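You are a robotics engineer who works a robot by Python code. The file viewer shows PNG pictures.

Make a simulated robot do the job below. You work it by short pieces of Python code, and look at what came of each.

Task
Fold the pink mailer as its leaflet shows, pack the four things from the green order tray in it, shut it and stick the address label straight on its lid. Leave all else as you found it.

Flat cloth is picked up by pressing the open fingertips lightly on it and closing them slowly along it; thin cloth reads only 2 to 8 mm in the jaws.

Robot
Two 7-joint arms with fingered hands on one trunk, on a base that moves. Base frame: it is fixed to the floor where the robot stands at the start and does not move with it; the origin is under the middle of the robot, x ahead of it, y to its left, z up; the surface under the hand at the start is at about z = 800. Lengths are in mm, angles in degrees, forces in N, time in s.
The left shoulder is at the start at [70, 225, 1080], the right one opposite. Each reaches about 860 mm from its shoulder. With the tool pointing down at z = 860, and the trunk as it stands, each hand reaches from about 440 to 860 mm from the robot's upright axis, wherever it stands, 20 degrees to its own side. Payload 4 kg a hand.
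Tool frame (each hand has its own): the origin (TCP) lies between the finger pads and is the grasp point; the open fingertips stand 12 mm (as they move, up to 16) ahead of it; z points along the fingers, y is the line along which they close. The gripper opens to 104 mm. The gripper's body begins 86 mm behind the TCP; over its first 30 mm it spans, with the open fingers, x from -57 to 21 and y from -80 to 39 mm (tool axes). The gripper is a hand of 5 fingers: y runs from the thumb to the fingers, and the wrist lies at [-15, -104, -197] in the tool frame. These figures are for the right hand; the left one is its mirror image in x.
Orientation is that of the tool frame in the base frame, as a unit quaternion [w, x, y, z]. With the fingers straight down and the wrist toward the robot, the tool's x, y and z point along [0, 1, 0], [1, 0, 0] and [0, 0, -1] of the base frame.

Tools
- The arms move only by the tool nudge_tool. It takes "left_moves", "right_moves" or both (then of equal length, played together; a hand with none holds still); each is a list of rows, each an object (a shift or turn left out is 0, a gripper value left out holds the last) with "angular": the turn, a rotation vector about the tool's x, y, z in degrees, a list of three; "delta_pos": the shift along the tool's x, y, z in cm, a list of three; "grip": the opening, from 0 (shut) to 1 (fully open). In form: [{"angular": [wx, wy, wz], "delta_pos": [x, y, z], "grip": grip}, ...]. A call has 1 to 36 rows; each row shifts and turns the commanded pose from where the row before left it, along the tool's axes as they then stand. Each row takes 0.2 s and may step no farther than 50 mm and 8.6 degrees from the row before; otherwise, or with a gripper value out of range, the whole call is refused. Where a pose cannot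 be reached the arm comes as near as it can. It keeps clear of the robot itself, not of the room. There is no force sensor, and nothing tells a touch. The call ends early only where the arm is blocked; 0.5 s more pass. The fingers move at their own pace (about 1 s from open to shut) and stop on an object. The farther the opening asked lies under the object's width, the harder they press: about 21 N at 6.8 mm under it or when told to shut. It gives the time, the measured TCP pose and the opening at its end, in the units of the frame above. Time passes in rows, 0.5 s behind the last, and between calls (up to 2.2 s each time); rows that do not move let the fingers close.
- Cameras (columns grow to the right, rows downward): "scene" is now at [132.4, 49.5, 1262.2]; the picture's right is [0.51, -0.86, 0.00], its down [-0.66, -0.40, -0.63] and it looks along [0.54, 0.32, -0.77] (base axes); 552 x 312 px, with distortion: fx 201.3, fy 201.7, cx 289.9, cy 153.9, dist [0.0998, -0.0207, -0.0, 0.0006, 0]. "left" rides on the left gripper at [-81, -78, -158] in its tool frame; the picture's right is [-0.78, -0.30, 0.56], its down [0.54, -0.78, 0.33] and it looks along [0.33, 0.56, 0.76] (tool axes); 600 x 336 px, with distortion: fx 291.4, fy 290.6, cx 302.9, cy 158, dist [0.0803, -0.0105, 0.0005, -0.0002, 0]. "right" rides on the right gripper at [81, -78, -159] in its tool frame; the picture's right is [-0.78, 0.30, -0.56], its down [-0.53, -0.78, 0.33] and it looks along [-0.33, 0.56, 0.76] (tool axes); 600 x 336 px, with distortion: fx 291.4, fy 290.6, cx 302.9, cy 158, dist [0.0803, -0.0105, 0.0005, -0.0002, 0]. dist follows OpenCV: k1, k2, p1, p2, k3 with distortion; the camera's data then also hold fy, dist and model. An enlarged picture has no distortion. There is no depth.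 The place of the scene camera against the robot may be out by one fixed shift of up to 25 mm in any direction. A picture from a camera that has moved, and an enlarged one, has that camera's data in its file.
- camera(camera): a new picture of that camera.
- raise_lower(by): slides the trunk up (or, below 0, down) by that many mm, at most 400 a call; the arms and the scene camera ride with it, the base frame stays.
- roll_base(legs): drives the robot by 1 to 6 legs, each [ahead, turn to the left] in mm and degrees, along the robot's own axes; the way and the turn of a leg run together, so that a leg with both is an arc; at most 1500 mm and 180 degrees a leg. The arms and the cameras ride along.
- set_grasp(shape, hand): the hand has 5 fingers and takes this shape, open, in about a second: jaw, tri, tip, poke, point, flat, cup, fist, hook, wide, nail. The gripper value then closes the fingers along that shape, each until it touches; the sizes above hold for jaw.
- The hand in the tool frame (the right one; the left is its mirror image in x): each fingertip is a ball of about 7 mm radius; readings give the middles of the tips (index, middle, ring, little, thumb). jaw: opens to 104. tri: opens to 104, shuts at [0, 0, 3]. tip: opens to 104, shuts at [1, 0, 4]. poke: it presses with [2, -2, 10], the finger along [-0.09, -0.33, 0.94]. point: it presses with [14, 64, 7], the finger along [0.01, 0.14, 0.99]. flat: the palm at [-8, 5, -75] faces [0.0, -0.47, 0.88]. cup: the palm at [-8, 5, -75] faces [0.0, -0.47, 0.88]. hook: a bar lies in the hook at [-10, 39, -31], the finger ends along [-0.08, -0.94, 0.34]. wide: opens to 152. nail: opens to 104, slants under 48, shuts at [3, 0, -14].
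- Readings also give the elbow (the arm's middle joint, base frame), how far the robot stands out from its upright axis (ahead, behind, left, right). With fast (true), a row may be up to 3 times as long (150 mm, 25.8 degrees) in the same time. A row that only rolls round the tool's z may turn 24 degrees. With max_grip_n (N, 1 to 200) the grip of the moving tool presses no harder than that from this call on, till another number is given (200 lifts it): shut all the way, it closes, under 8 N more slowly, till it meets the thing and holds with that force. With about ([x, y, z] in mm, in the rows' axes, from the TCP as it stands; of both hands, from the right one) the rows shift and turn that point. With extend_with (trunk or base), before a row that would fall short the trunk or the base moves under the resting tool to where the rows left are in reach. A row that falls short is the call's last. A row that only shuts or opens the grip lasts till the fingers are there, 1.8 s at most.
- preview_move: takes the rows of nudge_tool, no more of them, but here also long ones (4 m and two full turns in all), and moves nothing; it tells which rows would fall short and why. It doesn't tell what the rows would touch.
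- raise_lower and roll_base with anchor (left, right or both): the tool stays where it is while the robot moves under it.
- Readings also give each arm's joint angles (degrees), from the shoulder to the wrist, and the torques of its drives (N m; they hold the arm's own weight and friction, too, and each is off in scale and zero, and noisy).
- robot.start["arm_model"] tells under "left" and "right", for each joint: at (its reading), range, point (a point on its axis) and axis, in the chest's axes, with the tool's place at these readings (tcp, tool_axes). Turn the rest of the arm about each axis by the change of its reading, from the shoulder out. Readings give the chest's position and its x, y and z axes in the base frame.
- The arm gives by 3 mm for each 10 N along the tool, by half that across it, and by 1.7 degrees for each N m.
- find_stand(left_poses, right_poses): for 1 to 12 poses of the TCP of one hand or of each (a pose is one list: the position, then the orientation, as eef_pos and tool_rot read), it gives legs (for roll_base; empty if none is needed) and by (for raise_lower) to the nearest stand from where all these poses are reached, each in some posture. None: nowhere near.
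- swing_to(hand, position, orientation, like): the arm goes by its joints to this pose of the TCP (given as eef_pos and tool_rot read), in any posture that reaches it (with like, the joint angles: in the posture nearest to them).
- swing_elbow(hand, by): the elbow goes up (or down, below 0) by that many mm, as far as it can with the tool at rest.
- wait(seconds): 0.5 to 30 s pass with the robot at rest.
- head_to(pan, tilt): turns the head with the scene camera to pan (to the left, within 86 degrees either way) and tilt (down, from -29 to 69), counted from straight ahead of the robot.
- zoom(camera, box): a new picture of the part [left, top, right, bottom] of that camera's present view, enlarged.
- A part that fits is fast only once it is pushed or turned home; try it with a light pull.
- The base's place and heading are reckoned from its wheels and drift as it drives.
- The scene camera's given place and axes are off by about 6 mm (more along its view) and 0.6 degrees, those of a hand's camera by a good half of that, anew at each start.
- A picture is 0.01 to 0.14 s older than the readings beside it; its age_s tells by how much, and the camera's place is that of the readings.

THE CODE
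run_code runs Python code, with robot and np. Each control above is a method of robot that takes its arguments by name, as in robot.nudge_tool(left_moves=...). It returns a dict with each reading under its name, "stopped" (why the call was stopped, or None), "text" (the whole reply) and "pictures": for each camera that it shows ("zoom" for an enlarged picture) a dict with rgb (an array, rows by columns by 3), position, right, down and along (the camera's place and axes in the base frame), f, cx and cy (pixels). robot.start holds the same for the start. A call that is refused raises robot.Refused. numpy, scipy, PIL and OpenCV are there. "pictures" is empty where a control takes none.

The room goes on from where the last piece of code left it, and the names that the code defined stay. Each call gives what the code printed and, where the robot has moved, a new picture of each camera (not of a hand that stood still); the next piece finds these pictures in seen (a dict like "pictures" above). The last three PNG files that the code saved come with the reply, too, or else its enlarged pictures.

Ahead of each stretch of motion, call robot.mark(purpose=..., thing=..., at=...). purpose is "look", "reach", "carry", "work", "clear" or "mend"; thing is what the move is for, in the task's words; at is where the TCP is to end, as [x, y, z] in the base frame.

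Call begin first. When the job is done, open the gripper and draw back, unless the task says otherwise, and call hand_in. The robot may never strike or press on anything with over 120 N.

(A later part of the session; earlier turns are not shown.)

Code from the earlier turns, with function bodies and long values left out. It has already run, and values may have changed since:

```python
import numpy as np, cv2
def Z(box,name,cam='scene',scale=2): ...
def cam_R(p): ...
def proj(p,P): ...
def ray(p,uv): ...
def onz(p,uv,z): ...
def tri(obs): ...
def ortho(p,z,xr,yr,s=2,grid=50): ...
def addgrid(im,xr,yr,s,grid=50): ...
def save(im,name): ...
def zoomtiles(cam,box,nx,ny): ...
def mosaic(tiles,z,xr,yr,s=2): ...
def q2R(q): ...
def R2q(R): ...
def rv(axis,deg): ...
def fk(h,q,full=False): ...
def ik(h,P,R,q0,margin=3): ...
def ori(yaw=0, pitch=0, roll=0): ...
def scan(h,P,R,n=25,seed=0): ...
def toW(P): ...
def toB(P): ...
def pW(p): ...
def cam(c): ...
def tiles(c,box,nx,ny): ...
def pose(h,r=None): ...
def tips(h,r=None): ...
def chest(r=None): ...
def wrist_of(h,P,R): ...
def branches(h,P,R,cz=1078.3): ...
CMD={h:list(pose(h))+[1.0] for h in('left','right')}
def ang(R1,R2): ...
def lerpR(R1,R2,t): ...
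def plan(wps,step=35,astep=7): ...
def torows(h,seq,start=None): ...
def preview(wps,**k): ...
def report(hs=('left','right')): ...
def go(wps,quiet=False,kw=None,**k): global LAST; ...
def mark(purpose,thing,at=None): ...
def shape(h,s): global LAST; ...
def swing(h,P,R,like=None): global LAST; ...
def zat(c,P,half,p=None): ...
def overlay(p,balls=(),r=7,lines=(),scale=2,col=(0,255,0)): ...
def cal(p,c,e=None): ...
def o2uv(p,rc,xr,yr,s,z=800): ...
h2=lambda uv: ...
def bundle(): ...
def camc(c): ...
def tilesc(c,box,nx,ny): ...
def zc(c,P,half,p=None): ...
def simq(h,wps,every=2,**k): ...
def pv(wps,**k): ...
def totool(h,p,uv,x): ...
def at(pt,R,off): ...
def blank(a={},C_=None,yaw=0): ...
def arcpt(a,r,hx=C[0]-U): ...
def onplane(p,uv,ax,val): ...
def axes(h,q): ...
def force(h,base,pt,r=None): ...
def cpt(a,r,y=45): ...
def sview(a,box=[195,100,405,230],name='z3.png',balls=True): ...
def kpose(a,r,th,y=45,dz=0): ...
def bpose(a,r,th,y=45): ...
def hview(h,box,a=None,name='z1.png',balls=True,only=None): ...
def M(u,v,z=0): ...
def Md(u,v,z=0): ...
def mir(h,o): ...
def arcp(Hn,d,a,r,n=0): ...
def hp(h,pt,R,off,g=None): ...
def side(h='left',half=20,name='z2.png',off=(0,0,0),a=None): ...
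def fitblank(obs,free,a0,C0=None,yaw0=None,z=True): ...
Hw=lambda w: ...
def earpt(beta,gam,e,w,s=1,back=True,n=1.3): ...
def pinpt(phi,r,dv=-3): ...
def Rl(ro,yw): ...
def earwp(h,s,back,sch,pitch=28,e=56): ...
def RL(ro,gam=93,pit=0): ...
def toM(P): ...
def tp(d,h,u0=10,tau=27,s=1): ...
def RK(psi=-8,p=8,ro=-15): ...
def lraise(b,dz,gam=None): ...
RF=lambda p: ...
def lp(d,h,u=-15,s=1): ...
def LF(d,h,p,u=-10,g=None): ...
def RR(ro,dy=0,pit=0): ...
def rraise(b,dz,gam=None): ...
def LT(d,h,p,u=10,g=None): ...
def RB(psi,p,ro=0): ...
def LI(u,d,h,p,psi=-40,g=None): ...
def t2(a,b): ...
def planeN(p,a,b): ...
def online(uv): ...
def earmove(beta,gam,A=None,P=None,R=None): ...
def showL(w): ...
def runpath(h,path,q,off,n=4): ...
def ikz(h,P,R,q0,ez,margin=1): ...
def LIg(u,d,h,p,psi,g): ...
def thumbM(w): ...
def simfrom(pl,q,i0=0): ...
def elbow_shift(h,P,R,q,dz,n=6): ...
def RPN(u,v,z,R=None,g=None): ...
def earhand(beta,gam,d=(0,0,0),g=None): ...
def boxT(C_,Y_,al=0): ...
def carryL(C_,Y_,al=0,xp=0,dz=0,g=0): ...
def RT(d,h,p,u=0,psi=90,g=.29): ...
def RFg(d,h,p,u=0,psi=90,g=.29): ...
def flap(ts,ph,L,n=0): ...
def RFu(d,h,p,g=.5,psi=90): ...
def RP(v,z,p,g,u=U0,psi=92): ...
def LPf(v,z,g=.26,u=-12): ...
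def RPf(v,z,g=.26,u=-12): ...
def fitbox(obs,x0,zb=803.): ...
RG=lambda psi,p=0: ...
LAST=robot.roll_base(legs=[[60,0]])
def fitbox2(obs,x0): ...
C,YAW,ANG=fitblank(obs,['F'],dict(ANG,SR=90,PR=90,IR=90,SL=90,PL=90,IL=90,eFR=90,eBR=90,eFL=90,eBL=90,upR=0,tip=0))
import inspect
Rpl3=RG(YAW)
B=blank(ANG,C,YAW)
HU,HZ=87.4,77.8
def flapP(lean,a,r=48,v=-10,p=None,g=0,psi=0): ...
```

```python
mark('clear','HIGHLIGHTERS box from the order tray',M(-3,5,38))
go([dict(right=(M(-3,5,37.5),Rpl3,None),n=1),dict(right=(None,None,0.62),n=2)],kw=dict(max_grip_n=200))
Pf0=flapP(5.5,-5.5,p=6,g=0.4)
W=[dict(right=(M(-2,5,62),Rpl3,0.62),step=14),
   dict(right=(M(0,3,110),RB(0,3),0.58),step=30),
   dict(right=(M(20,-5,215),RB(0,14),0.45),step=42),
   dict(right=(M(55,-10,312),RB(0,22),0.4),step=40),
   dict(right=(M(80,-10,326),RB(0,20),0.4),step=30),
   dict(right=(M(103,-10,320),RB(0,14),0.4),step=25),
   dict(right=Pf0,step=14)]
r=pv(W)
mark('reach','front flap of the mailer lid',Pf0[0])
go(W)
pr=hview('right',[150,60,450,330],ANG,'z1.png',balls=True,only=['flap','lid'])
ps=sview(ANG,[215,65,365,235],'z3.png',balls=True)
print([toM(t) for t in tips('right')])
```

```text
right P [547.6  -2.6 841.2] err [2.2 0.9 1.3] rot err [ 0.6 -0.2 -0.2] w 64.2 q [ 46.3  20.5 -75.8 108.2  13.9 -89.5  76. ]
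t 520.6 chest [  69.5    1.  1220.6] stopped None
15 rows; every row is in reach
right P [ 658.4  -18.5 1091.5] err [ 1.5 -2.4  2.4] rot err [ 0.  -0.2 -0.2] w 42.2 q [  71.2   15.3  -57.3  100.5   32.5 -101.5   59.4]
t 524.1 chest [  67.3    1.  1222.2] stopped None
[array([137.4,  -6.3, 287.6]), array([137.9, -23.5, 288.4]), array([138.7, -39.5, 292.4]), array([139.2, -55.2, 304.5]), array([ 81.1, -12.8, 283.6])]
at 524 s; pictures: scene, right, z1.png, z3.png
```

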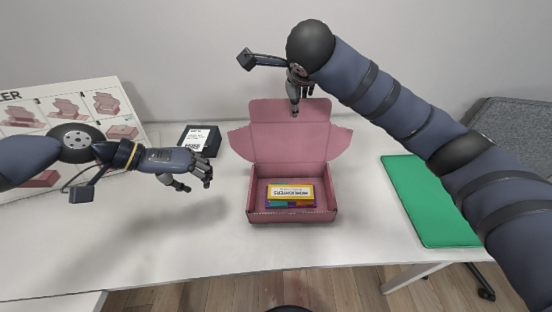

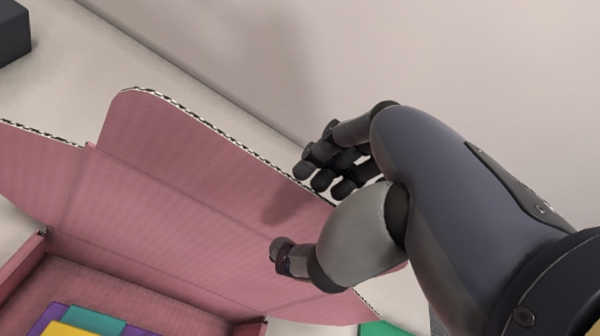

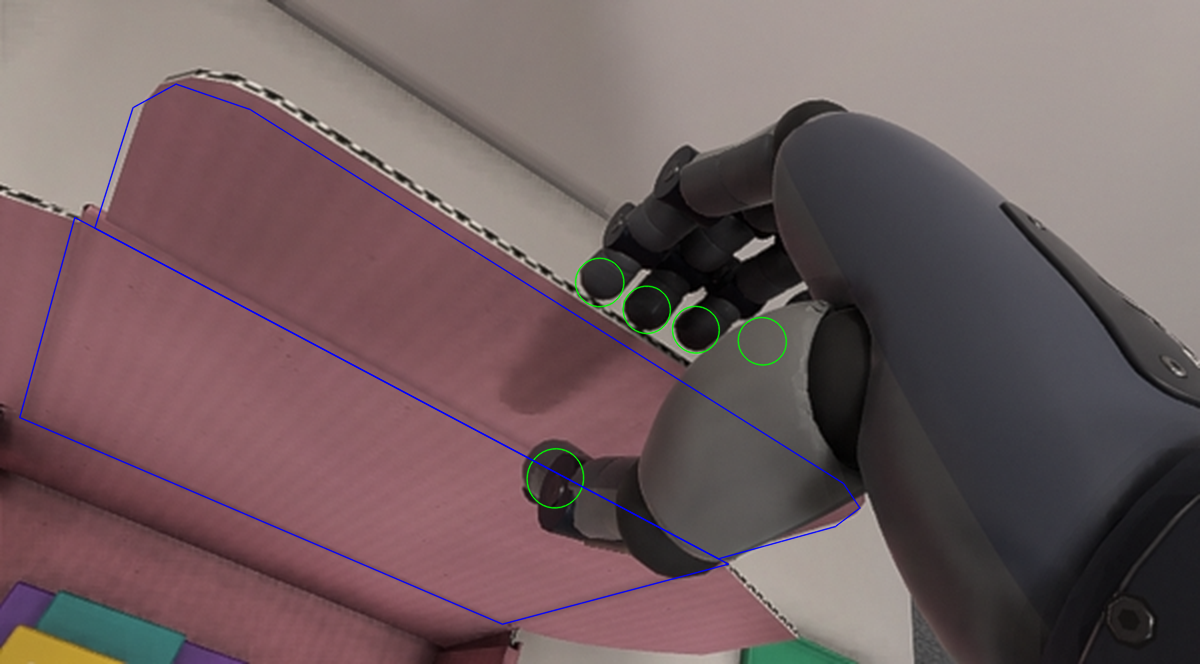

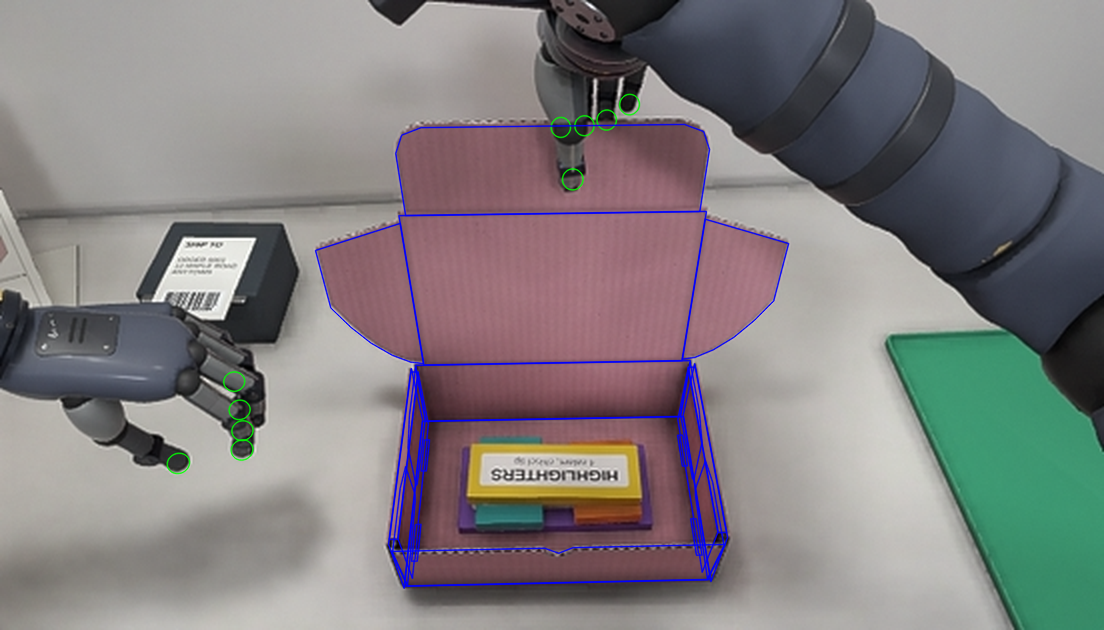

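```python
mark('work','front flap of the mailer lid',flapP(12,88)[0])
go([dict(right=(None,None,0.0),n=1)],quiet=True)
W=[dict(right=flapP(7+a*0.055,a,r=48),astep=6) for a in (6,18,30,42,54)]
go(W)
A=dict(ANG); A['lid']=85.5-90-(7+54*.055)+9; A['flap']=54+10; A['lid']=-5.5
pr=hview('right',[100,40,500,336],A,'z1.png',balls=True,only=['flap','lid'])
ps=sview(A,[215,65,365,235],'z3.png',balls=True)
print([toM(t) for t in tips('right')])
```

```text
right P [ 623.   -18.5 1074.4] err [-0.1 -1.6  6.5] rot err [ 0.3 -0.7 -0.2] w 0.3 q [ 59.7  25.1 -83.6 122.3 -28.9 -92.4  81.7]
t 528.9 chest [  67.6   -0.4 1221. ] stopped None
[array([ 78.7,  -4.4, 272.5]), array([ 79.5, -20.9, 272.8]), array([ 77.7, -38.2, 275.1]), array([ 68.1, -54.3, 283.2]), array([ 70.9, -11.8, 263.9])]
at 529 s; pictures: scene, right, z1.png, z3.png
```

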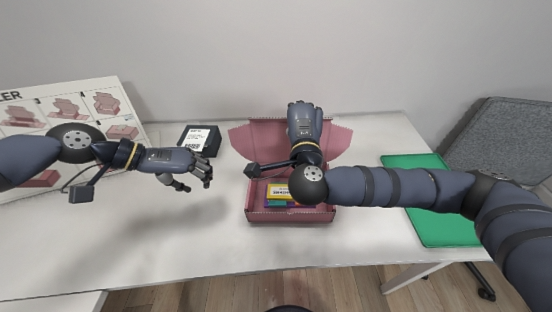

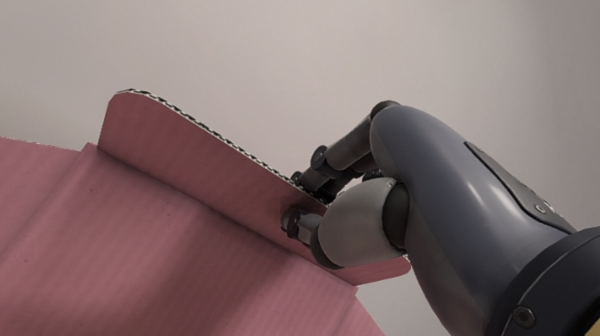

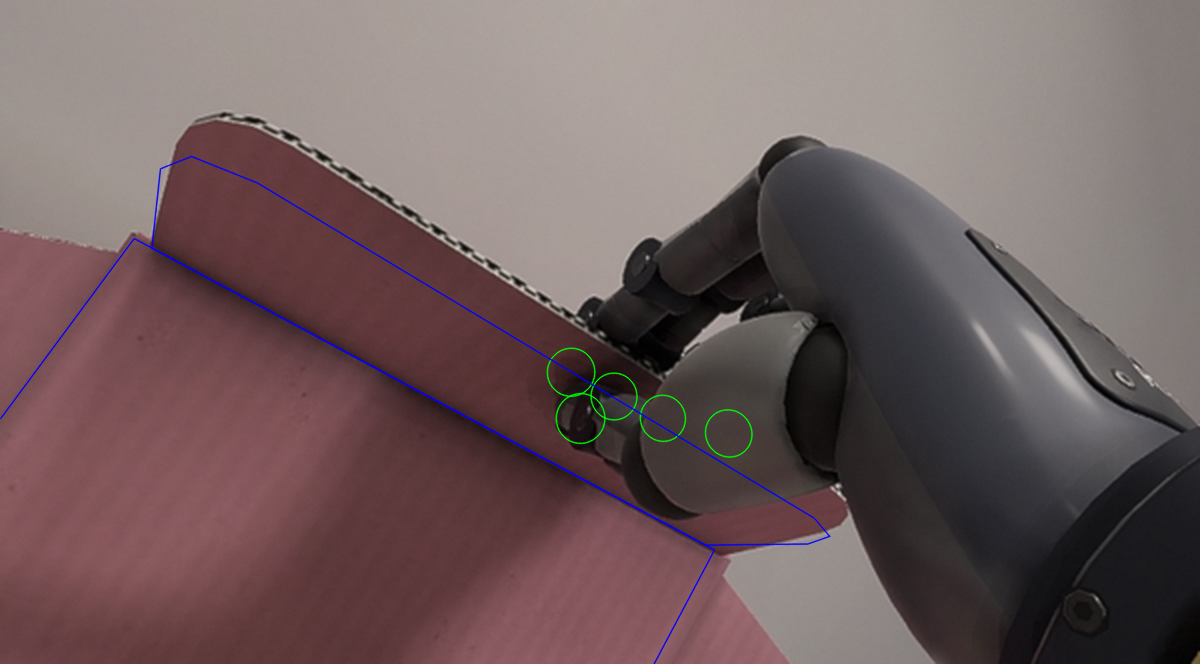

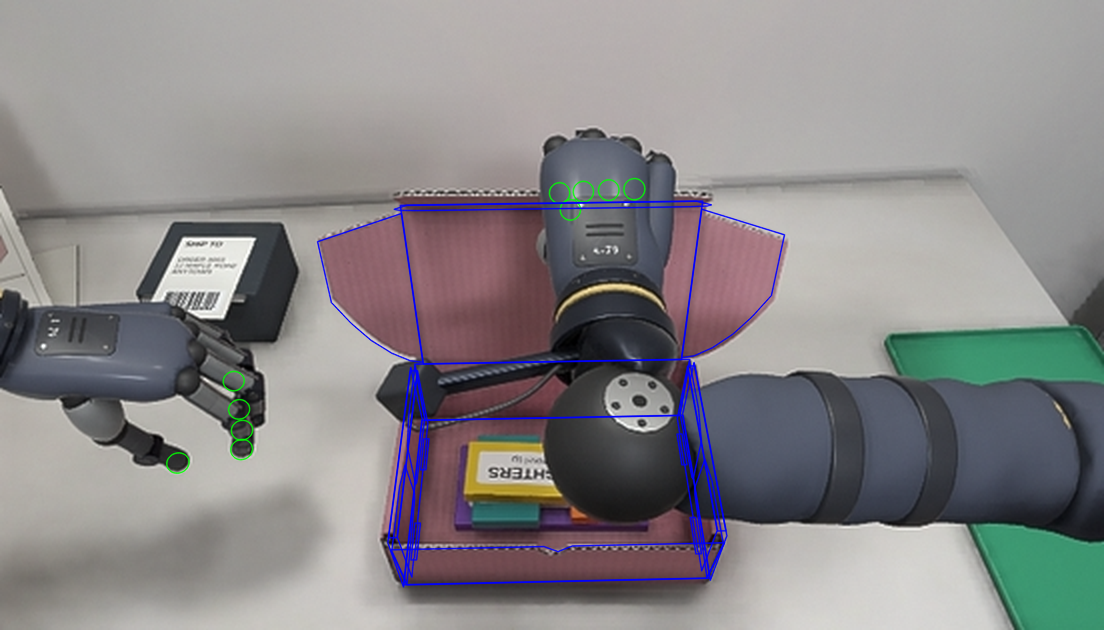

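```python
W=[dict(right=flapP(7+a*0.055,a,r=49),astep=6) for a in (66,78,90)]
go(W)
A=dict(ANG); A['lid']=-7.5; A['flap']=94
pr=hview('right',[50,40,500,336],A,'z1.png',balls=True,only=['flap','lid'])
ps=sview(A,[215,65,365,235],'z3.png',balls=True)
pl=hview('left',[0,0,600,336],A,'z2.png',balls=True)
print([toM(t) for t in tips('right')])
```

```text
right P [ 616.6  -18.7 1040.1] err [-0.5 -1.7  3. ] rot err [-0.2 -0.6  0.1] w 0.3 q [  53.1   22.3 -100.3   99.8  -76.6  -95.4  105.1]
t 530.6 chest [  68.2   -0.2 1220.7] stopped None
[array([ 71.1,  -4.5, 240.6]), array([ 71.9, -22. , 240.7]), array([ 67.3, -40.4, 241.2]), array([ 55.4, -55.1, 241.6]), array([ 69.8, -11.9, 229.1])]
at 531 s; pictures: scene, right, z1.png, z3.png, z2.png
```

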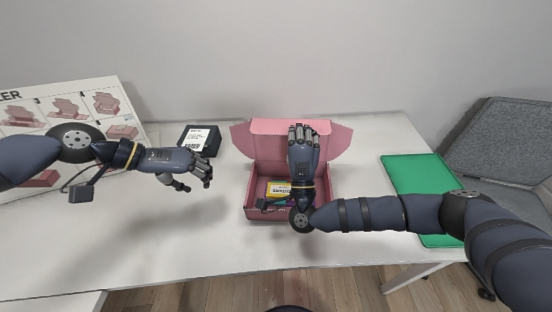

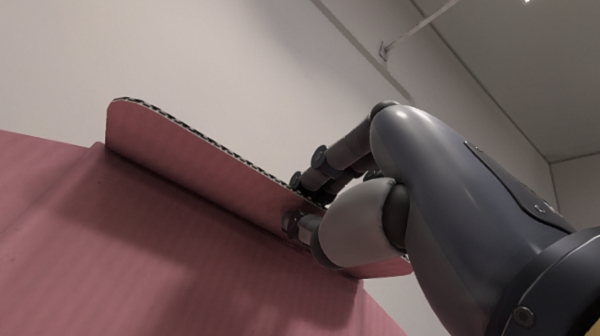

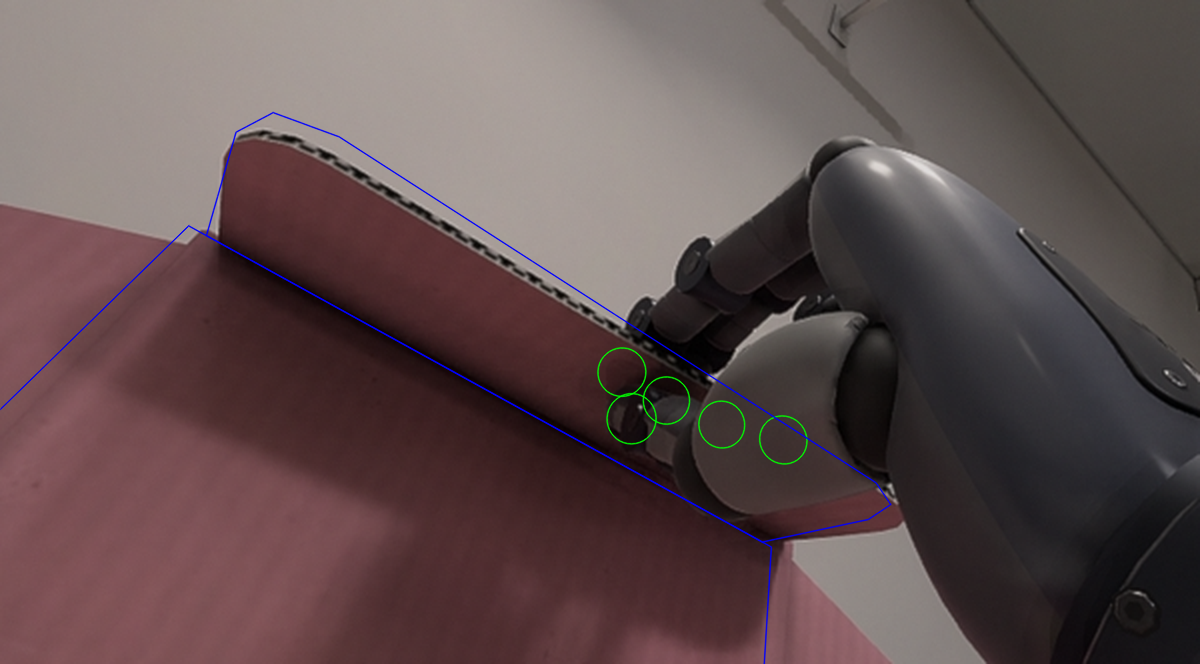

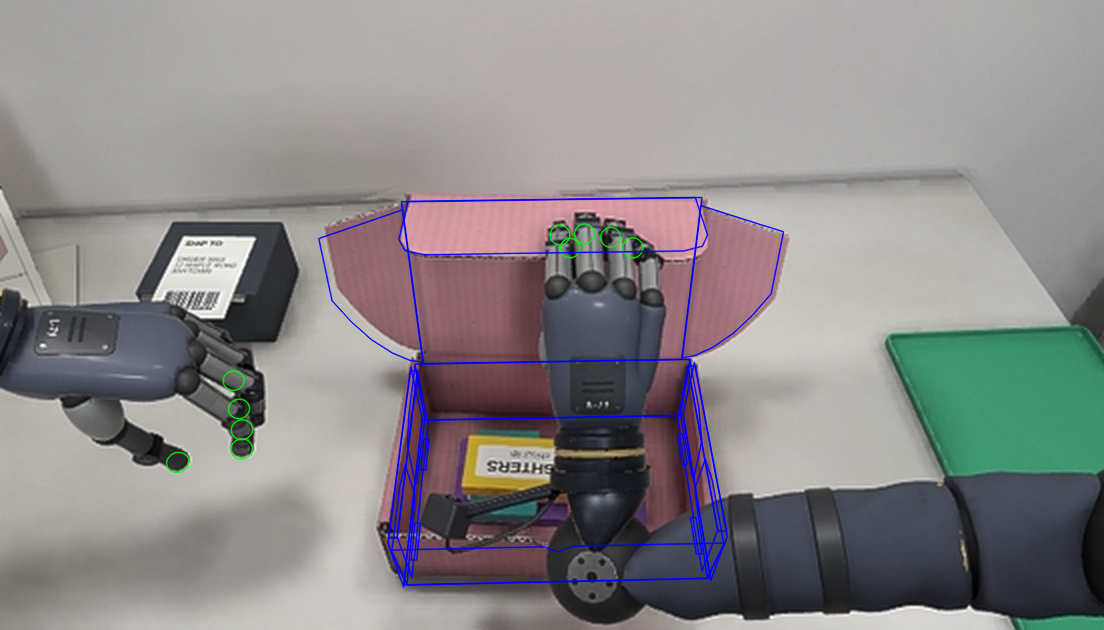

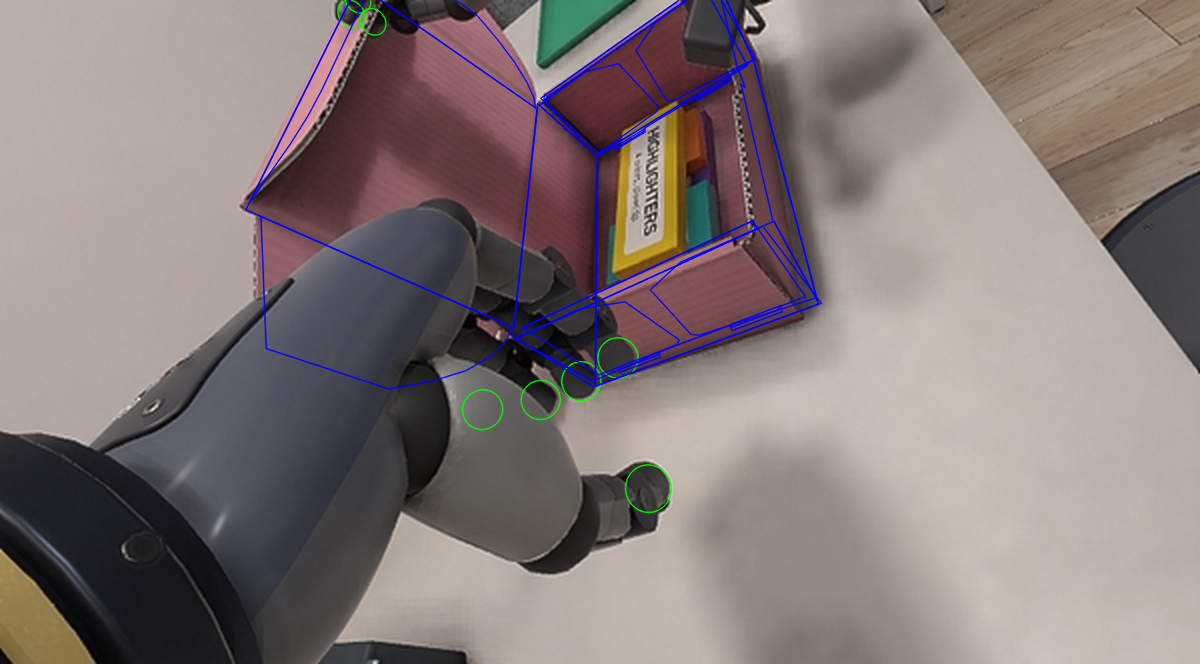

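```python
def lidF(lean,hu=None):
    s,c=np.sin(np.radians(lean)),np.cos(np.radians(lean)); Y=rv([0,0,1],YAW)
    return M(HU if hu is None else hu,0,HZ),Y@np.array([s,0,c]),Y@np.array([c,0,-s]),Y@np.array([0,1.,0])
def thumbP(s,lean,out,n,gam,g=0.54,w=112,hu=None,roll=0):
    O,ew,en,ev=lidF(lean,hu); o=s*ev
    sg,cg=np.sin(np.radians(gam)),np.cos(np.radians(gam))
    en2=en*np.cos(np.radians(roll))-ew*np.sin(np.radians(roll))
    z=cg*en2-sg*o; y=sg*en2+cg*o; R=np.c_[np.cross(y,z),y,z]
    T=O+w*ew+n*en+(115+out)*o
    return (T-R@np.array([0,-(7.5+52*g),2.4]),R,g)
def face(th,d):
    s,c=np.sin(np.radians(th)),np.cos(np.radians(th)); return d*c+9.7*s,-d*s+9.7*c
def wingW(s):
    L=[thumbP(s,7,92,22,62),thumbP(s,7,66,18,62),thumbP(s,2,61,-3,62)]
    L+=[thumbP(s,l,*face(th,54),gm) for l,th,gm in ((0,45,64),(2,70,80),(2,100,104))]
    L+=[thumbP(s,l,*face(100,54),104) for l in (-15,-35,-55)]
    return L
Wr=[dict(right=flapP(10,72,r=52,p=80,g=0.4)),dict(right=(M(20,-25,262),RB(0,75),0.5)),dict(right=(M(10,-180,240),lerpR(RB(0,75),wingW(-1)[0][1],0.6),0.54))]+[dict(right=x) for x in wingW(-1)]
simq('right',Wr,2)
print(ang(CMD['left'][1],wingW(1)[0][1]), ang(RB(0,75),wingW(-1)[0][1]))
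Wl=[dict(left=(M(10,270,180),lerpR(CMD['left'][1],wingW(1)[0][1],0.6),0.54))]+[dict(left=x) for x in wingW(1)]
print(LAST['left_joint angles']); simq('left',Wl,2)
```

```text
0 [ 614.4  -17.1 1045.9] [ 53.6  23.2 -98.8 105.  -71.  -94.  101.1] e0 elb [ 386.7 -337.2 1033.5]
2 [ 590.4  -25.1 1059.5] [ 53.9  26.1 -97.1 116.5 -63.7 -94.7  93.1] e0 elb [ 383.1 -352.8 1038.8]
4 [ 568.3  -50.3 1062. ] [ 52.4  31.9 -95.9 125.7 -60.1 -95.1  95.9] e0 elb [ 367.1 -382.9 1041.6]
6 [ 566.8  -84.8 1057.1] [ 50.9  41.1 -93.  131.3 -54.7 -90.1 110. ] e0 elb [ 340.6 -427.5 1054.9]
8 [ 565.3 -119.2 1052.2] [ 49.9  51.5 -90.4 135.4 -49.2 -82.3 125.7] e0 elb [ 307.3 -471.2 1078.1]
10 [ 563.8 -153.7 1047.3] [ 49.3  62.4 -88.3 137.1 -45.1 -71.5 143.1] e0 elb [ 267.8 -508.7 1109.9]
12 [ 562.3 -188.2 1042.4] [ 48.8  72.8 -86.5 136.3 -44.2 -58.3 162.3] e0 elb [ 226.7 -534.8 1144.6]
14 [ 610.2 -202.5 1023.3] [ 28.3  68.9 -58.2 124.2 -40.5 -37.3 171. ] e0 elb [ 210.9 -527.3 1107.1]
16 [ 658.2 -216.7 1004.1] [ 19.5  59.7 -40.7 110.1 -32.4 -16.6 171. ] e0 elb [ 211.6 -503.7 1058. ]
18 [ 706.2 -231.   985. ] [ 25.3  52.9 -40.6  93.5 -21.8   0.1 171. ] e0 elb [ 241.2 -481.  1037.9]
20 [ 671.2 -200.7  991.2] [ 13.7  47.9 -29.9 101.4 -27.4  -2.2 166.4] e0 elb [ 209.2 -463.7 1002.7]
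22 [ 639.2 -184.4  992.2] [  6.9  46.3 -25.2 106.3 -29.9  -0.9 164.3] e0 elb [ 184.  -458.   990.1]
24 [ 633.2 -166.7  992.5] [ 13.9  50.  -31.9 102.  -28.1   9.6 167.9] e0 elb [ 207.3 -471.3 1010.7]
26 [ 628.2 -147.4  992.6] [ 22.1  50.2 -38.5  95.6 -28.2  22.3 171. ] e0 elb [ 235.5 -471.  1021.8]
28 [ 624.3 -126.3  992.8] [ 31.5  47.8 -46.2  87.  -26.7  36.  171. ] e0 elb [ 271.3 -460.3 1029.9]
30 [ 611.6 -116.1  989.6] [ 32.6  45.3 -46.5  83.2 -25.8  43.8 164.1] e0 elb [ 280.4 -449.8 1023.8]
32 [ 590.1 -116.5  983.3] [ 26.3  43.8 -40.5  84.8 -25.1  46.6 150.7] e0 elb [ 261.2 -444.7 1005.9]
34 [ 568.5 -117.   968.2] [ 20.5  40.7 -34.7  83.9 -25.   52.5 135.1] e0 elb [ 243.7 -432.2  985.2]
36 [ 550.2 -117.3  949.8] [ 16.9  37.2 -30.6  81.1 -25.7  60.1 120.3] e0 elb [ 232.5 -416.9  968.1]
38 [ 535.1 -117.7  928.3] [ 15.1  33.6 -28.   76.6 -27.   68.8 106. ] e0 elb [ 228.3 -400.3  954.9]
125.29988402447522 101.89433133973812
[77.0, 76.9, -92.5, 114.0, 120.2, -44.0, -57.5]
0 [502.7 238.7 952.9] [ 75.1  78.  -92.  112.  126.9 -42.5 -59.6] e0 elb [ 222.8  543.2 1197.7]
2 [512.8 243.3 958.8] [ 71.5  79.1 -90.7 108.1 140.1 -40.  -62.3] e0 elb [ 215.6  544.8 1194.8]
4 [522.8 247.9 964.7] [ 67.5  80.  -89.5 105.3 153.5 -37.7 -65. ] e0 elb [ 209.2  546.1 1191.7]
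6 [532.8 252.5 970.6] [ 51.   80.5 -74.6 103.6 163.  -35.7 -64.4] e0 elb [ 198.8  546.8 1178.8]
8 [542.8 257.1 976.5] [ 18.3  77.6 -40.3 103.1 163.  -33.7 -56.1] e0 elb [ 178.9  544.1 1146.5]
10 [552.8 261.7 982.4] [  1.9  73.1 -22.6 103.8 163.  -29.7 -47.7] e0 elb [ 159.9  538.2 1118.5]
12 [588.8 251.4 983. ] [  7.4  67.5 -26.9 102.1 163.  -22.6 -39.7] e0 elb [ 173.2  526.  1089.8]
14 [624.7 241.1 983.7] [ 12.   62.2 -30.3 100.7 163.  -14.2 -31.8] e0 elb [ 188.9  511.7 1065.1]
16 [660.7 230.8 984.3] [ 16.6  57.  -33.9  99.5 163.   -4.8 -23.9] e0 elb [ 208.   495.3 1044.5]
18 [696.7 220.5 985. ] [ 21.8  52.  -38.1  97.9 163.    5.3 -15.7] e0 elb [ 231.7  477.2 1029.3]
20 [663.  188.8 991.2] [ 11.2  46.1 -28.8 105.  155.6   7.2 -19.2] e0 elb [201.  455.7 993. ]
22 [631.7 171.1 992.2] [  4.8  44.2 -24.9 109.7 152.5   5.9 -20.8] e0 elb [176.6 448.6 980.8]
24 [626.5 153.2 992.5] [ 12.2  49.3 -32.4 105.7 155.6  -3.8 -17.2] e0 elb [ 202.   467.7 1006.2]
26 [622.3 133.7 992.6] [ 21.2  50.7 -40.4  99.5 155.8 -16.  -13.2] e0 elb [ 231.7  471.8 1022.4]
28 [619.3 112.5 992.8] [ 30.   48.2 -46.7  91.1 153.9 -30.1  -9.9] e0 elb [ 265.3  460.9 1027.8]
30 [607.  101.7 989.6] [ 30.2  45.2 -45.6  87.4 153.2 -38.3 -15.7] e0 elb [ 272.4  448.6 1018.3]
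32 [585.5 101.2 983.3] [ 23.5  43.2 -39.1  88.9 153.4 -41.4 -29.2] e0 elb [251.9 441.3 998.7]
34 [564.  100.8 968.2] [ 17.5  39.6 -33.   87.9 153.1 -47.6 -44.9] e0 elb [232.7 426.5 976.8]
36 [545.6 100.4 949.8] [ 13.7  35.7 -28.7  85.1 152.2 -55.5 -59.8] e0 elb [220.1 409.4 959.3]
38 [530.5 100.1 928.3] [ 11.9  32.  -26.   80.7 150.9 -64.5 -74.2] e0 elb [214.6 391.9 946.2]
at 531 s; pictures: none, as the robot has not moved
```

```python
def thumbP(s,lean,out,n,gam,g=0.54,w=112,hu=None,roll=0,tau=32):
    O,ew,en,ev=lidF(lean,hu); o=s*ev
    sg,cg=np.sin(np.radians(gam)),np.cos(np.radians(gam))
    cr,sr=np.cos(np.radians(roll)),np.sin(np.radians(roll))
    en2=en*cr-ew*sr; ew2=ew*cr+en*sr
    z=cg*en2-sg*o; y=sg*en2+cg*o
    z=z*np.cos(np.radians(tau))-ew2*np.sin(np.radians(tau))
    R=np.c_[np.cross(y,z),y,z]
    T=O+w*ew+n*en+(115+out)*o
    return (T-R@np.array([0,-(7.5+52*g),2.4]),R,g)
for tau in (30,40):
    def wingW(s):
        L=[thumbP(s,7,92,22,62,tau=tau),thumbP(s,7,66,18,62,tau=tau),thumbP(s,2,61,-3,62,tau=tau)]
        L+=[thumbP(s,l,*face(th,54),gm,tau=tau) for l,th,gm in ((0,45,64),(2,70,80),(2,100,104))]
        L+=[thumbP(s,l,*face(100,54),104,tau=tau) for l in (-15,-35,-55)]
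        return L
    Wr=[dict(right=flapP(10,72,r=52,p=80,g=0.4)),dict(right=(M(20,-25,272),RB(0,62),0.5)),dict(right=(M(25,-180,250),lerpR(RB(0,45),wingW(-1)[0][1],0.5),0.54))]+[dict(right=x) for x in wingW(-1)]
    simq('right',Wr,3)
    Wl=[dict(left=(M(10,270,180),lerpR(CMD['left'][1],wingW(1)[0][1],0.6),0.54))]+[dict(left=x) for x in wingW(1)]
    print(); simq('left',Wl,3); print('=====')
```

```text
0 [ 614.4  -17.1 1045.9] [ 53.6  23.2 -98.8 105.  -71.  -94.  101.1] e0 elb [ 386.7 -337.2 1033.5]
3 [ 583.3  -27.7 1067.8] [ 55.1  26.9 -93.2 124.1 -51.7 -95.6  86.5] e0 elb [ 386.2 -357.1 1046.3]
6 [ 571.4  -77.3 1068.1] [ 54.   37.4 -83.1 136.7 -31.3 -93.7  89.9] e0 elb [ 361.1 -410.2 1061.2]
9 [ 574.9 -143.6 1058.7] [ 53.2  55.8 -71.6 141.5  -6.8 -79.2 103.2] e0 elb [ 302.9 -487.7 1105. ]
12 [ 598.8 -195.  1041.4] [ 53.4  69.1 -65.6 133.9  14.5 -56.3 111.4] e0 elb [ 251.2 -527.2 1146.7]
15 [ 663.4 -216.4 1008.2] [ 53.7  66.1 -65.8 114.8  29.9 -37.4 111.5] e0 elb [ 264.  -519.8 1138.2]
18 [ 701.9 -204.8  986.7] [ 55.3  59.8 -67.8 102.6  42.1 -30.  108.6] e0 elb [ 292.1 -501.3 1123.2]
21 [ 639.4 -184.1  993.4] [ 40.2  64.7 -57.9 117.   19.8 -29.7 123. ] e0 elb [ 246.9 -516.6 1108. ]
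24 [ 630.3 -157.6  993.8] [ 63.9  65.8 -83.2 109.9  56.5 -13.5  91.1] e0 elb [ 276.7 -518.4 1155.2]
27 [ 624.3 -126.   994. ] [ 54.   57.5 -66.4  98.8 113.6 -28.3  24.2] e0 elb [ 298.4 -494.1 1113.8]
30 [ 600.6 -116.   987.6] [ 44.7  57.3 -58.8 101.7 119.4 -26.7   4.2] e0 elb [ 280.9 -494.1 1091.1]
33 [ 567.9 -116.7  969.2] [ 20.8  55.2 -39.5 108.  125.9 -21.1 -27.4] e0 elb [ 223.  -489.2 1040.3]
36 [ 541.7 -117.2  939.8] [ -0.4  40.  -18.  106.3 130.8 -32.1 -63.2] e0 elb [ 155.1 -432.7  963.5]
37 [ 534.1 -117.4  928.9] [ -4.   34.5 -13.6 104.1 132.3 -37.9 -74.2] e0 elb [ 138.2 -408.6  945.4]

0 [503.2 238.9 953.2] [ 76.   78.3 -92.5 113.3 123.4 -41.5 -55.8] e0 elb [ 221.8  543.6 1199.2]
3 [519.8 246.5 963. ] [ 74.2  80.9 -92.7 111.8 131.4 -33.7 -47.3] e0 elb [ 207.   547.2 1200.5]
6 [536.3 254.1 972.7] [ 73.2  83.3 -93.9 112.3 136.3 -24.4 -35.5] e0 elb [ 193.6  549.9 1202.9]
9 [552.8 261.7 982.4] [ 75.1  85.2 -97.5 114.5 131.9 -14.1 -14. ] e0 elb [ 183.3  551.7 1206.2]
12 [614.6 243.9 984. ] [ 73.8  76.8 -95.5 111.1  65.5  -9.4  70.7] e0 elb [ 228.8  541.2 1192.7]
15 [676.4 226.2 985.6] [ 59.2  66.6 -75.2 106.4  40.2 -24.  109.1] e0 elb [ 268.6  519.6 1149. ]
18 [663.2 188.5 992.4] [ 48.7  63.  -65.7 114.1  18.8 -33.8 128.9] e0 elb [ 268.4  510.3 1117.7]
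21 [629.2 161.9 993.5] [ 48.   65.  -67.5 118.3  18.1 -28.9 127.1] e0 elb [ 259.3  515.9 1122.2]
24 [622.4 133.4 993.8] [ 76.1  63.6 -98.2 110.2  49.1  -9.  101.6] e0 elb [ 296.9  511.4 1178.7]
27 [617.7 101.6 994. ] [ 57.5  55.4 -70.7  98.3 116.7 -28.3  21.5] e0 elb [ 312.7  485.4 1117.3]
30 [585.2 100.9 984.4] [ 44.2  59.6 -63.4 108.1 116.1 -15.3   3.4] e0 elb [ 271.6  500.3 1096.7]
33 [552.4 100.2 961.5] [ 11.9  51.5 -34.  112.1 122.4 -16.4 -34.6] e0 elb [ 198.4  475.8 1014.6]
36 [529.5  99.8 928.9] [ -6.1  31.9 -13.7 107.2 127.9 -33.9 -72.7] e0 elb [127.6 394.9 937.7]
=====
0 [ 614.4  -17.1 1045.9] [ 53.6  23.2 -98.8 105.  -71.  -94.  101.1] e0 elb [ 386.7 -337.2 1033.5]
3 [ 583.3  -27.7 1067.8] [ 55.1  26.9 -93.2 124.1 -51.7 -95.6  86.5] e0 elb [ 386.2 -357.1 1046.3]
6 [ 571.4  -77.3 1068.1] [ 54.2  36.7 -82.9 136.7 -30.5 -95.   88.2] e0 elb [ 363.9 -406.6 1061. ]
9 [ 574.9 -143.6 1058.7] [ 53.8  53.6 -70.4 141.4  -4.  -83.2  98.6] e0 elb [ 312.4 -479.8 1101.4]
12 [ 603.1 -196.4 1039.2] [ 54.4  65.9 -63.2 132.7  20.9 -62.7 103.7] e0 elb [ 266.  -519.5 1140.1]
15 [ 680.7 -222.   999.7] [ 55.5  61.6 -62.7 109.2  42.4 -45.1  98.1] e0 elb [ 285.3 -507.4 1130.4]
18 [ 671.5 -200.2  992.7] [ 49.9  60.7 -60.  111.5  36.6 -42.1 105.6] e0 elb [ 279.5 -504.8 1114.5]
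21 [ 636.4 -175.   993.9] [ 48.7  63.4 -61.3 116.6  38.1 -37.6 102.5] e0 elb [ 267.4 -512.6 1119.8]
24 [ 628.3 -146.8  994.2] [ 57.   61.6 -68.3 109.   70.9 -29.9  67.4] e0 elb [ 287.4 -506.9 1132.3]
27 [ 622.2 -115.3  994.4] [ 56.1  53.8 -63.2  98.3 101.1 -39.2  28.7] e0 elb [ 317.1 -481.1 1111.4]
30 [ 589.6 -116.   984.7] [ 47.2  61.  -62.9 110.4  92.3 -20.7  22.7] e0 elb [ 273.  -505.5 1108. ]
33 [ 556.8 -116.7  961.8] [ 44.4  66.4 -75.3 116.1  75.9   6.8  19.1] e0 elb [ 246.5 -520.2 1117.1]
36 [ 533.8 -117.1  929. ] [ 35.3  64.1 -79.  111.5  62.2  29.9   8.9] e0 elb [ 234.7 -513.6 1090.5]

0 [503.2 238.9 953.2] [ 76.4  78.3 -92.7 113.7 122.1 -41.3 -54.5] e0 elb [ 221.7  543.7 1199.7]
3 [519.8 246.5 963. ] [ 75.9  81.  -93.5 113.5 124.6 -33.1 -41. ] e0 elb [ 207.1  547.3 1202.4]
6 [536.3 254.1 972.7] [ 76.9  83.2 -95.6 114.8 120.3 -24.4 -20.4] e0 elb [ 194.7  549.9 1205.8]
9 [552.8 261.7 982.4] [ 79.4  84.8 -98.6 117.3  99.7 -17.7  16.8] e0 elb [ 186.3  551.4 1208.9]
12 [614.7 243.8 984.2] [ 74.8  75.6 -92.1 113.2  61.2 -21.3  72.6] e0 elb [ 235.7  539.2 1193.8]
15 [676.5 226.  985.9] [ 70.7  65.1 -84.3 106.9  46.9 -33.6 102.5] e0 elb [ 286.9  515.5 1171. ]
18 [663.3 188.3 992.7] [ 64.6  62.5 -79.3 114.8  28.4 -42.4 122.5] e0 elb [ 293.   508.2 1151.6]
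21 [629.3 161.7 993.9] [ 63.8  64.4 -80.5 119.7  27.4 -38.4 120.3] e0 elb [ 283.3  513.7 1153.3]
24 [622.4 133.1 994.2] [ 75.4  62.5 -92.  112.4  55.8 -23.2  90.7] e0 elb [ 302.6  508.  1177.5]
27 [617.7 101.4 994.4] [ 72.2  56.3 -85.8 101.7 104.1 -26.5  34.5] e0 elb [ 328.8  487.9 1161.2]
30 [585.  100.7 984.7] [ 61.6  62.4 -81.9 113.6  70.7 -12.1  49.6] e0 elb [ 289.3  507.8 1142.3]
33 [552.2 100.  961.8] [ 21.6  59.4 -48.7 119.1  36.2  -5.4  51. ] e0 elb [ 217.2  500.9 1057.5]
36 [529.2  99.5 929. ] [  2.5  51.4 -38.1 114.2  23.4  13.   35.2] e0 elb [ 163.3  475.  1006.5]
=====
at 531 s; pictures: none, as the robot has not moved
```

```python
def wingW(s):
    L=[thumbP(s,7,92,22,62,tau=38),thumbP(s,7,66,18,62,tau=38),thumbP(s,2,61,-3,62,tau=38)]
    L+=[thumbP(s,l,*face(th,54),gm,tau=t) for l,th,gm,t in ((0,45,66,38),(2,70,88,36),(2,100,112,32))]
    L+=[thumbP(s,l,*face(100,d_),gm,tau=t,roll=ro) for l,d_,gm,t,ro in ((-15,53,115,27,3),(-35,52,119,20,6),(-55,51,122,14,9))]
    return L
Wr=[dict(right=flapP(10,72,r=52,p=80,g=0.4)),dict(right=(M(20,-25,272),RB(0,62),0.5)),dict(right=(M(30,-180,250),lerpR(RB(0,35),wingW(-1)[0][1],0.5),0.54))]+[dict(right=x) for x in wingW(-1)]
simq('right',Wr,3)
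Wl=[dict(left=(M(45,250,185),RG(-15,18),0.54))]+[dict(left=x) for x in wingW(1)]
print(); simq('left',Wl,3); print('=====')
for s in (1,-1):
  for x in wingW(s)[5:]:
    P,R,g=x; print([toM(P+R@np.array([-s*a,b,c])) for a,b,c in ((6,35.5,3.5),(-11,35.5,4),(-28,36,0),(0,-35.6,2.4))])
```

```text
0 [ 614.4  -17.1 1045.9] [ 53.6  23.2 -98.8 105.  -71.  -94.  101.1] e0 elb [ 386.7 -337.2 1033.5]
3 [ 583.3  -27.7 1067.8] [ 55.1  26.9 -93.2 124.1 -51.7 -95.6  86.5] e0 elb [ 386.2 -357.1 1046.3]
6 [ 572.3  -71.7 1068.9] [ 54.6  35.5 -83.  136.1 -30.3 -95.3  87.1] e0 elb [ 367.8 -401.  1060.2]
9 [ 577.3 -129.8 1060.7] [ 54.4  50.  -70.5 140.5  -4.2 -85.5  95.5] e0 elb [ 326.2 -466.2 1094.3]
12 [ 582.3 -187.8 1052.4] [ 55.9  65.5 -61.4 136.9  24.8 -68.3  98.3] e0 elb [ 270.  -518.5 1142.9]
15 [ 656.9 -213.4 1012.8] [ 53.3  63.4 -60.  116.2  37.7 -49.2  98.9] e0 elb [ 275.  -512.7 1130.9]
18 [ 702.1 -204.6  986.9] [ 53.2  56.5 -60.1 102.6  47.1 -42.4  97.2] e0 elb [ 301.2 -491.2 1110.8]
21 [ 640.  -182.8  993.7] [ 43.2  63.1 -56.4 117.1  32.5 -37.9 107.2] e0 elb [ 258.7 -512.1 1108.4]
24 [ 633.2 -160.1  993.9] [ 53.5  63.3 -66.3 109.   68.4 -25.7  71.5] e0 elb [ 275.3 -512.  1129.2]
27 [ 626.  -131.6  994. ] [ 50.3  55.5 -58.3  97.7 105.9 -36.2  26.8] e0 elb [ 299.3 -487.8 1100.2]
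30 [ 605.1 -110.3  988.3] [ 44.6  49.4 -51.   91.8 118.9 -45.8   2.3] e0 elb [ 306.  -465.9 1068.1]
33 [ 568.6 -109.   966.1] [ 30.1  48.1 -40.4  94.5 127.2 -45.9 -24.5] e0 elb [ 266.6 -462.3 1029.1]
36 [ 544.7 -107.9  935.9] [ 21.5  43.3 -33.4  91.4 131.8 -53.  -48. ] e0 elb [ 244.2 -443.6  996. ]
37 [ 537.9 -107.5  924.9] [ 19.6  41.6 -31.8  89.8 132.6 -56.  -55.2] e0 elb [ 239.2 -436.5  987.1]

0 [507.8 237.1 954.2] [ 77.2  78.5 -93.2 115.9 116.3 -38.8 -50.5] e0 elb [ 220.8  544.  1201.1]
3 [538.  239.1 966.6] [ 78.9  80.2 -94.9 121.4  88.6 -27.3 -12.3] e0 elb [ 212.4  546.3 1204.6]
6 [568.1 241.1 979.1] [ 73.3  78.  -88.4 126.1  46.3 -33.   39.9] e0 elb [ 222.4  543.2 1196.2]
9 [599.1 240.2 987.3] [ 69.9  72.8 -83.4 125.3  32.7 -44.6  66.3] e0 elb [ 248.   534.  1183.1]
12 [631.8 233.5 987. ] [ 67.9  69.2 -80.3 118.1  37.4 -42.1  79.8] e0 elb [ 264.8  526.1 1173.2]
15 [664.4 226.8 986.7] [ 65.3  65.4 -77.  111.   41.4 -39.9  93.3] e0 elb [ 281.   516.4 1160.3]
18 [697.1 220.1 986.4] [ 62.4  61.1 -73.3 104.2  44.6 -38.2 106.9] e0 elb [ 296.9  504.2 1144.4]
21 [647.9 179.  993.2] [ 54.6  63.1 -69.8 117.6  25.5 -41.2 120.7] e0 elb [ 277.4  510.4 1130.4]
24 [628.7 154.3 993.8] [ 59.9  64.7 -76.2 115.5  39.1 -28.1 105.7] e0 elb [ 277.9  514.5 1145.6]
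27 [622.8 128.4 994. ] [ 66.5  61.3 -82.2 105.7  92.  -20.2  50.7] e0 elb [ 300.3  504.6 1153.4]
30 [616.6  96.7 994.1] [ 57.1  51.4 -66.9  92.5 120.7 -38.9  12.5] e0 elb [ 327.4  470.9 1108. ]
33 [574.6  93.7 974.2] [ 39.2  52.7 -53.9  98.4 129.5 -34.9 -17. ] e0 elb [ 281.8  477.4 1063.7]
36 [547.2  91.3 946.9] [ 26.2  48.4 -43.1  96.7 135.8 -41.2 -43.1] e0 elb [ 252.6  462.3 1021.7]
38 [533.7  90.1 924.9] [ 21.   44.7 -38.7  93.6 137.6 -47.3 -58. ] e0 elb [240.  448.  999.5]
=====
[array([101. ,  84.7, 193.9]), array([103.7,  92.7, 179.1]), array([108.3, 104. , 166.6]), array([ 36.5, 115.2, 191.6])]
[array([ 66.8,  82. , 189.8]), array([ 73. ,  88.5, 175.4]), array([ 80.9,  98.6, 163.5]), array([  6.4, 115.4, 172. ])]
[array([ 30.3,  78.4, 173.2]), array([ 40.4,  83. , 160.4]), array([ 52. ,  91.2, 150. ]), array([-20.2, 115.5, 139.2])]
[array([  2.8,  75.9, 145.8]), array([ 16.1,  79. , 135.6]), array([ 30.5,  85.5, 128.2]), array([-34.1, 115.7,  99.5])]
[array([101. , -84.7, 193.9]), array([103.7, -92.7, 179.1]), array([ 108.3, -104. ,  166.6]), array([  36.5, -115.2,  191.6])]
[array([ 66.8, -82. , 189.8]), array([ 73. , -88.5, 175.4]), array([ 80.9, -98.6, 163.5]), array([   6.4, -115.4,  172. ])]
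[array([ 30.3, -78.4, 173.2]), array([ 40.4, -83. , 160.4]), array([ 52. , -91.2, 150. ]), array([ -20.2, -115.5,  139.2])]
[array([  2.8, -75.9, 145.8]), array([ 16.1, -79. , 135.6]), array([ 30.5, -85.5, 128.2]), array([ -34.1, -115.7,   99.5])]
at 531 s; pictures: none, as the robot has not moved
```

```python
mark('clear','front flap of the mailer lid',M(12,-25,272))
go([dict(right=flapP(10,78,r=50,p=82,g=0.0),astep=6),dict(right=flapP(9,68,r=56,p=76,g=0.35),n=3),dict(right=(M(12,-25,272),RB(0,64),0.5),step=25)],quiet=True)
pR,pL=wingW(-1)[0],wingW(1)[0]
W=[dict(right=(M(22,-200,252),lerpR(RB(0,35),pR[1],0.5),0.54),left=(M(30,258,180),RG(-22,17),0.54),step=42,astep=8),
   dict(right=(M(110,-242,205),lerpR(RB(0,35),pR[1],0.85),0.54),left=(M(110,248,188),lerpR(RG(-22,17),pL[1],0.65),0.54),step=35,astep=8),
   dict(right=pR,left=pL,step=22,astep=7)]
r=pv(W)
mark('reach','wings of the mailer lid',pR[0])
go(W)
A=dict(ANG); A['lid']=-3; A['flap']=48
ps=sview(A,[195,75,385,235],'z3.png',balls=True)
pr=hview('right',[0,0,600,336],A,'z1.png',balls=True)
pl=hview('left',[0,0,600,336],A,'z2.png',balls=True)
```

```text
17 rows; every row is in reach
left P [699.8 218.2 987.8] err [ 2.7 -1.9  1.4] rot err [-0.   0.1  0.3] w 55.3 q [ 67.4  61.2 -79.2 104.1  44.1 -37.3 110. ]
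right P [ 706.1 -232.5  987.1] err [-0.5 -1.9  0.7] rot err [ 0.2 -0.4 -0.3] w 55.3 q [ 54.9  59.9 -62.3 100.6  51.9 -38.3  93.8]
t 536.8 chest [  68.6   -1.  1218.5] stopped None
at 537 s; pictures: scene, right, left, z3.png, z1.png, z2.png
```

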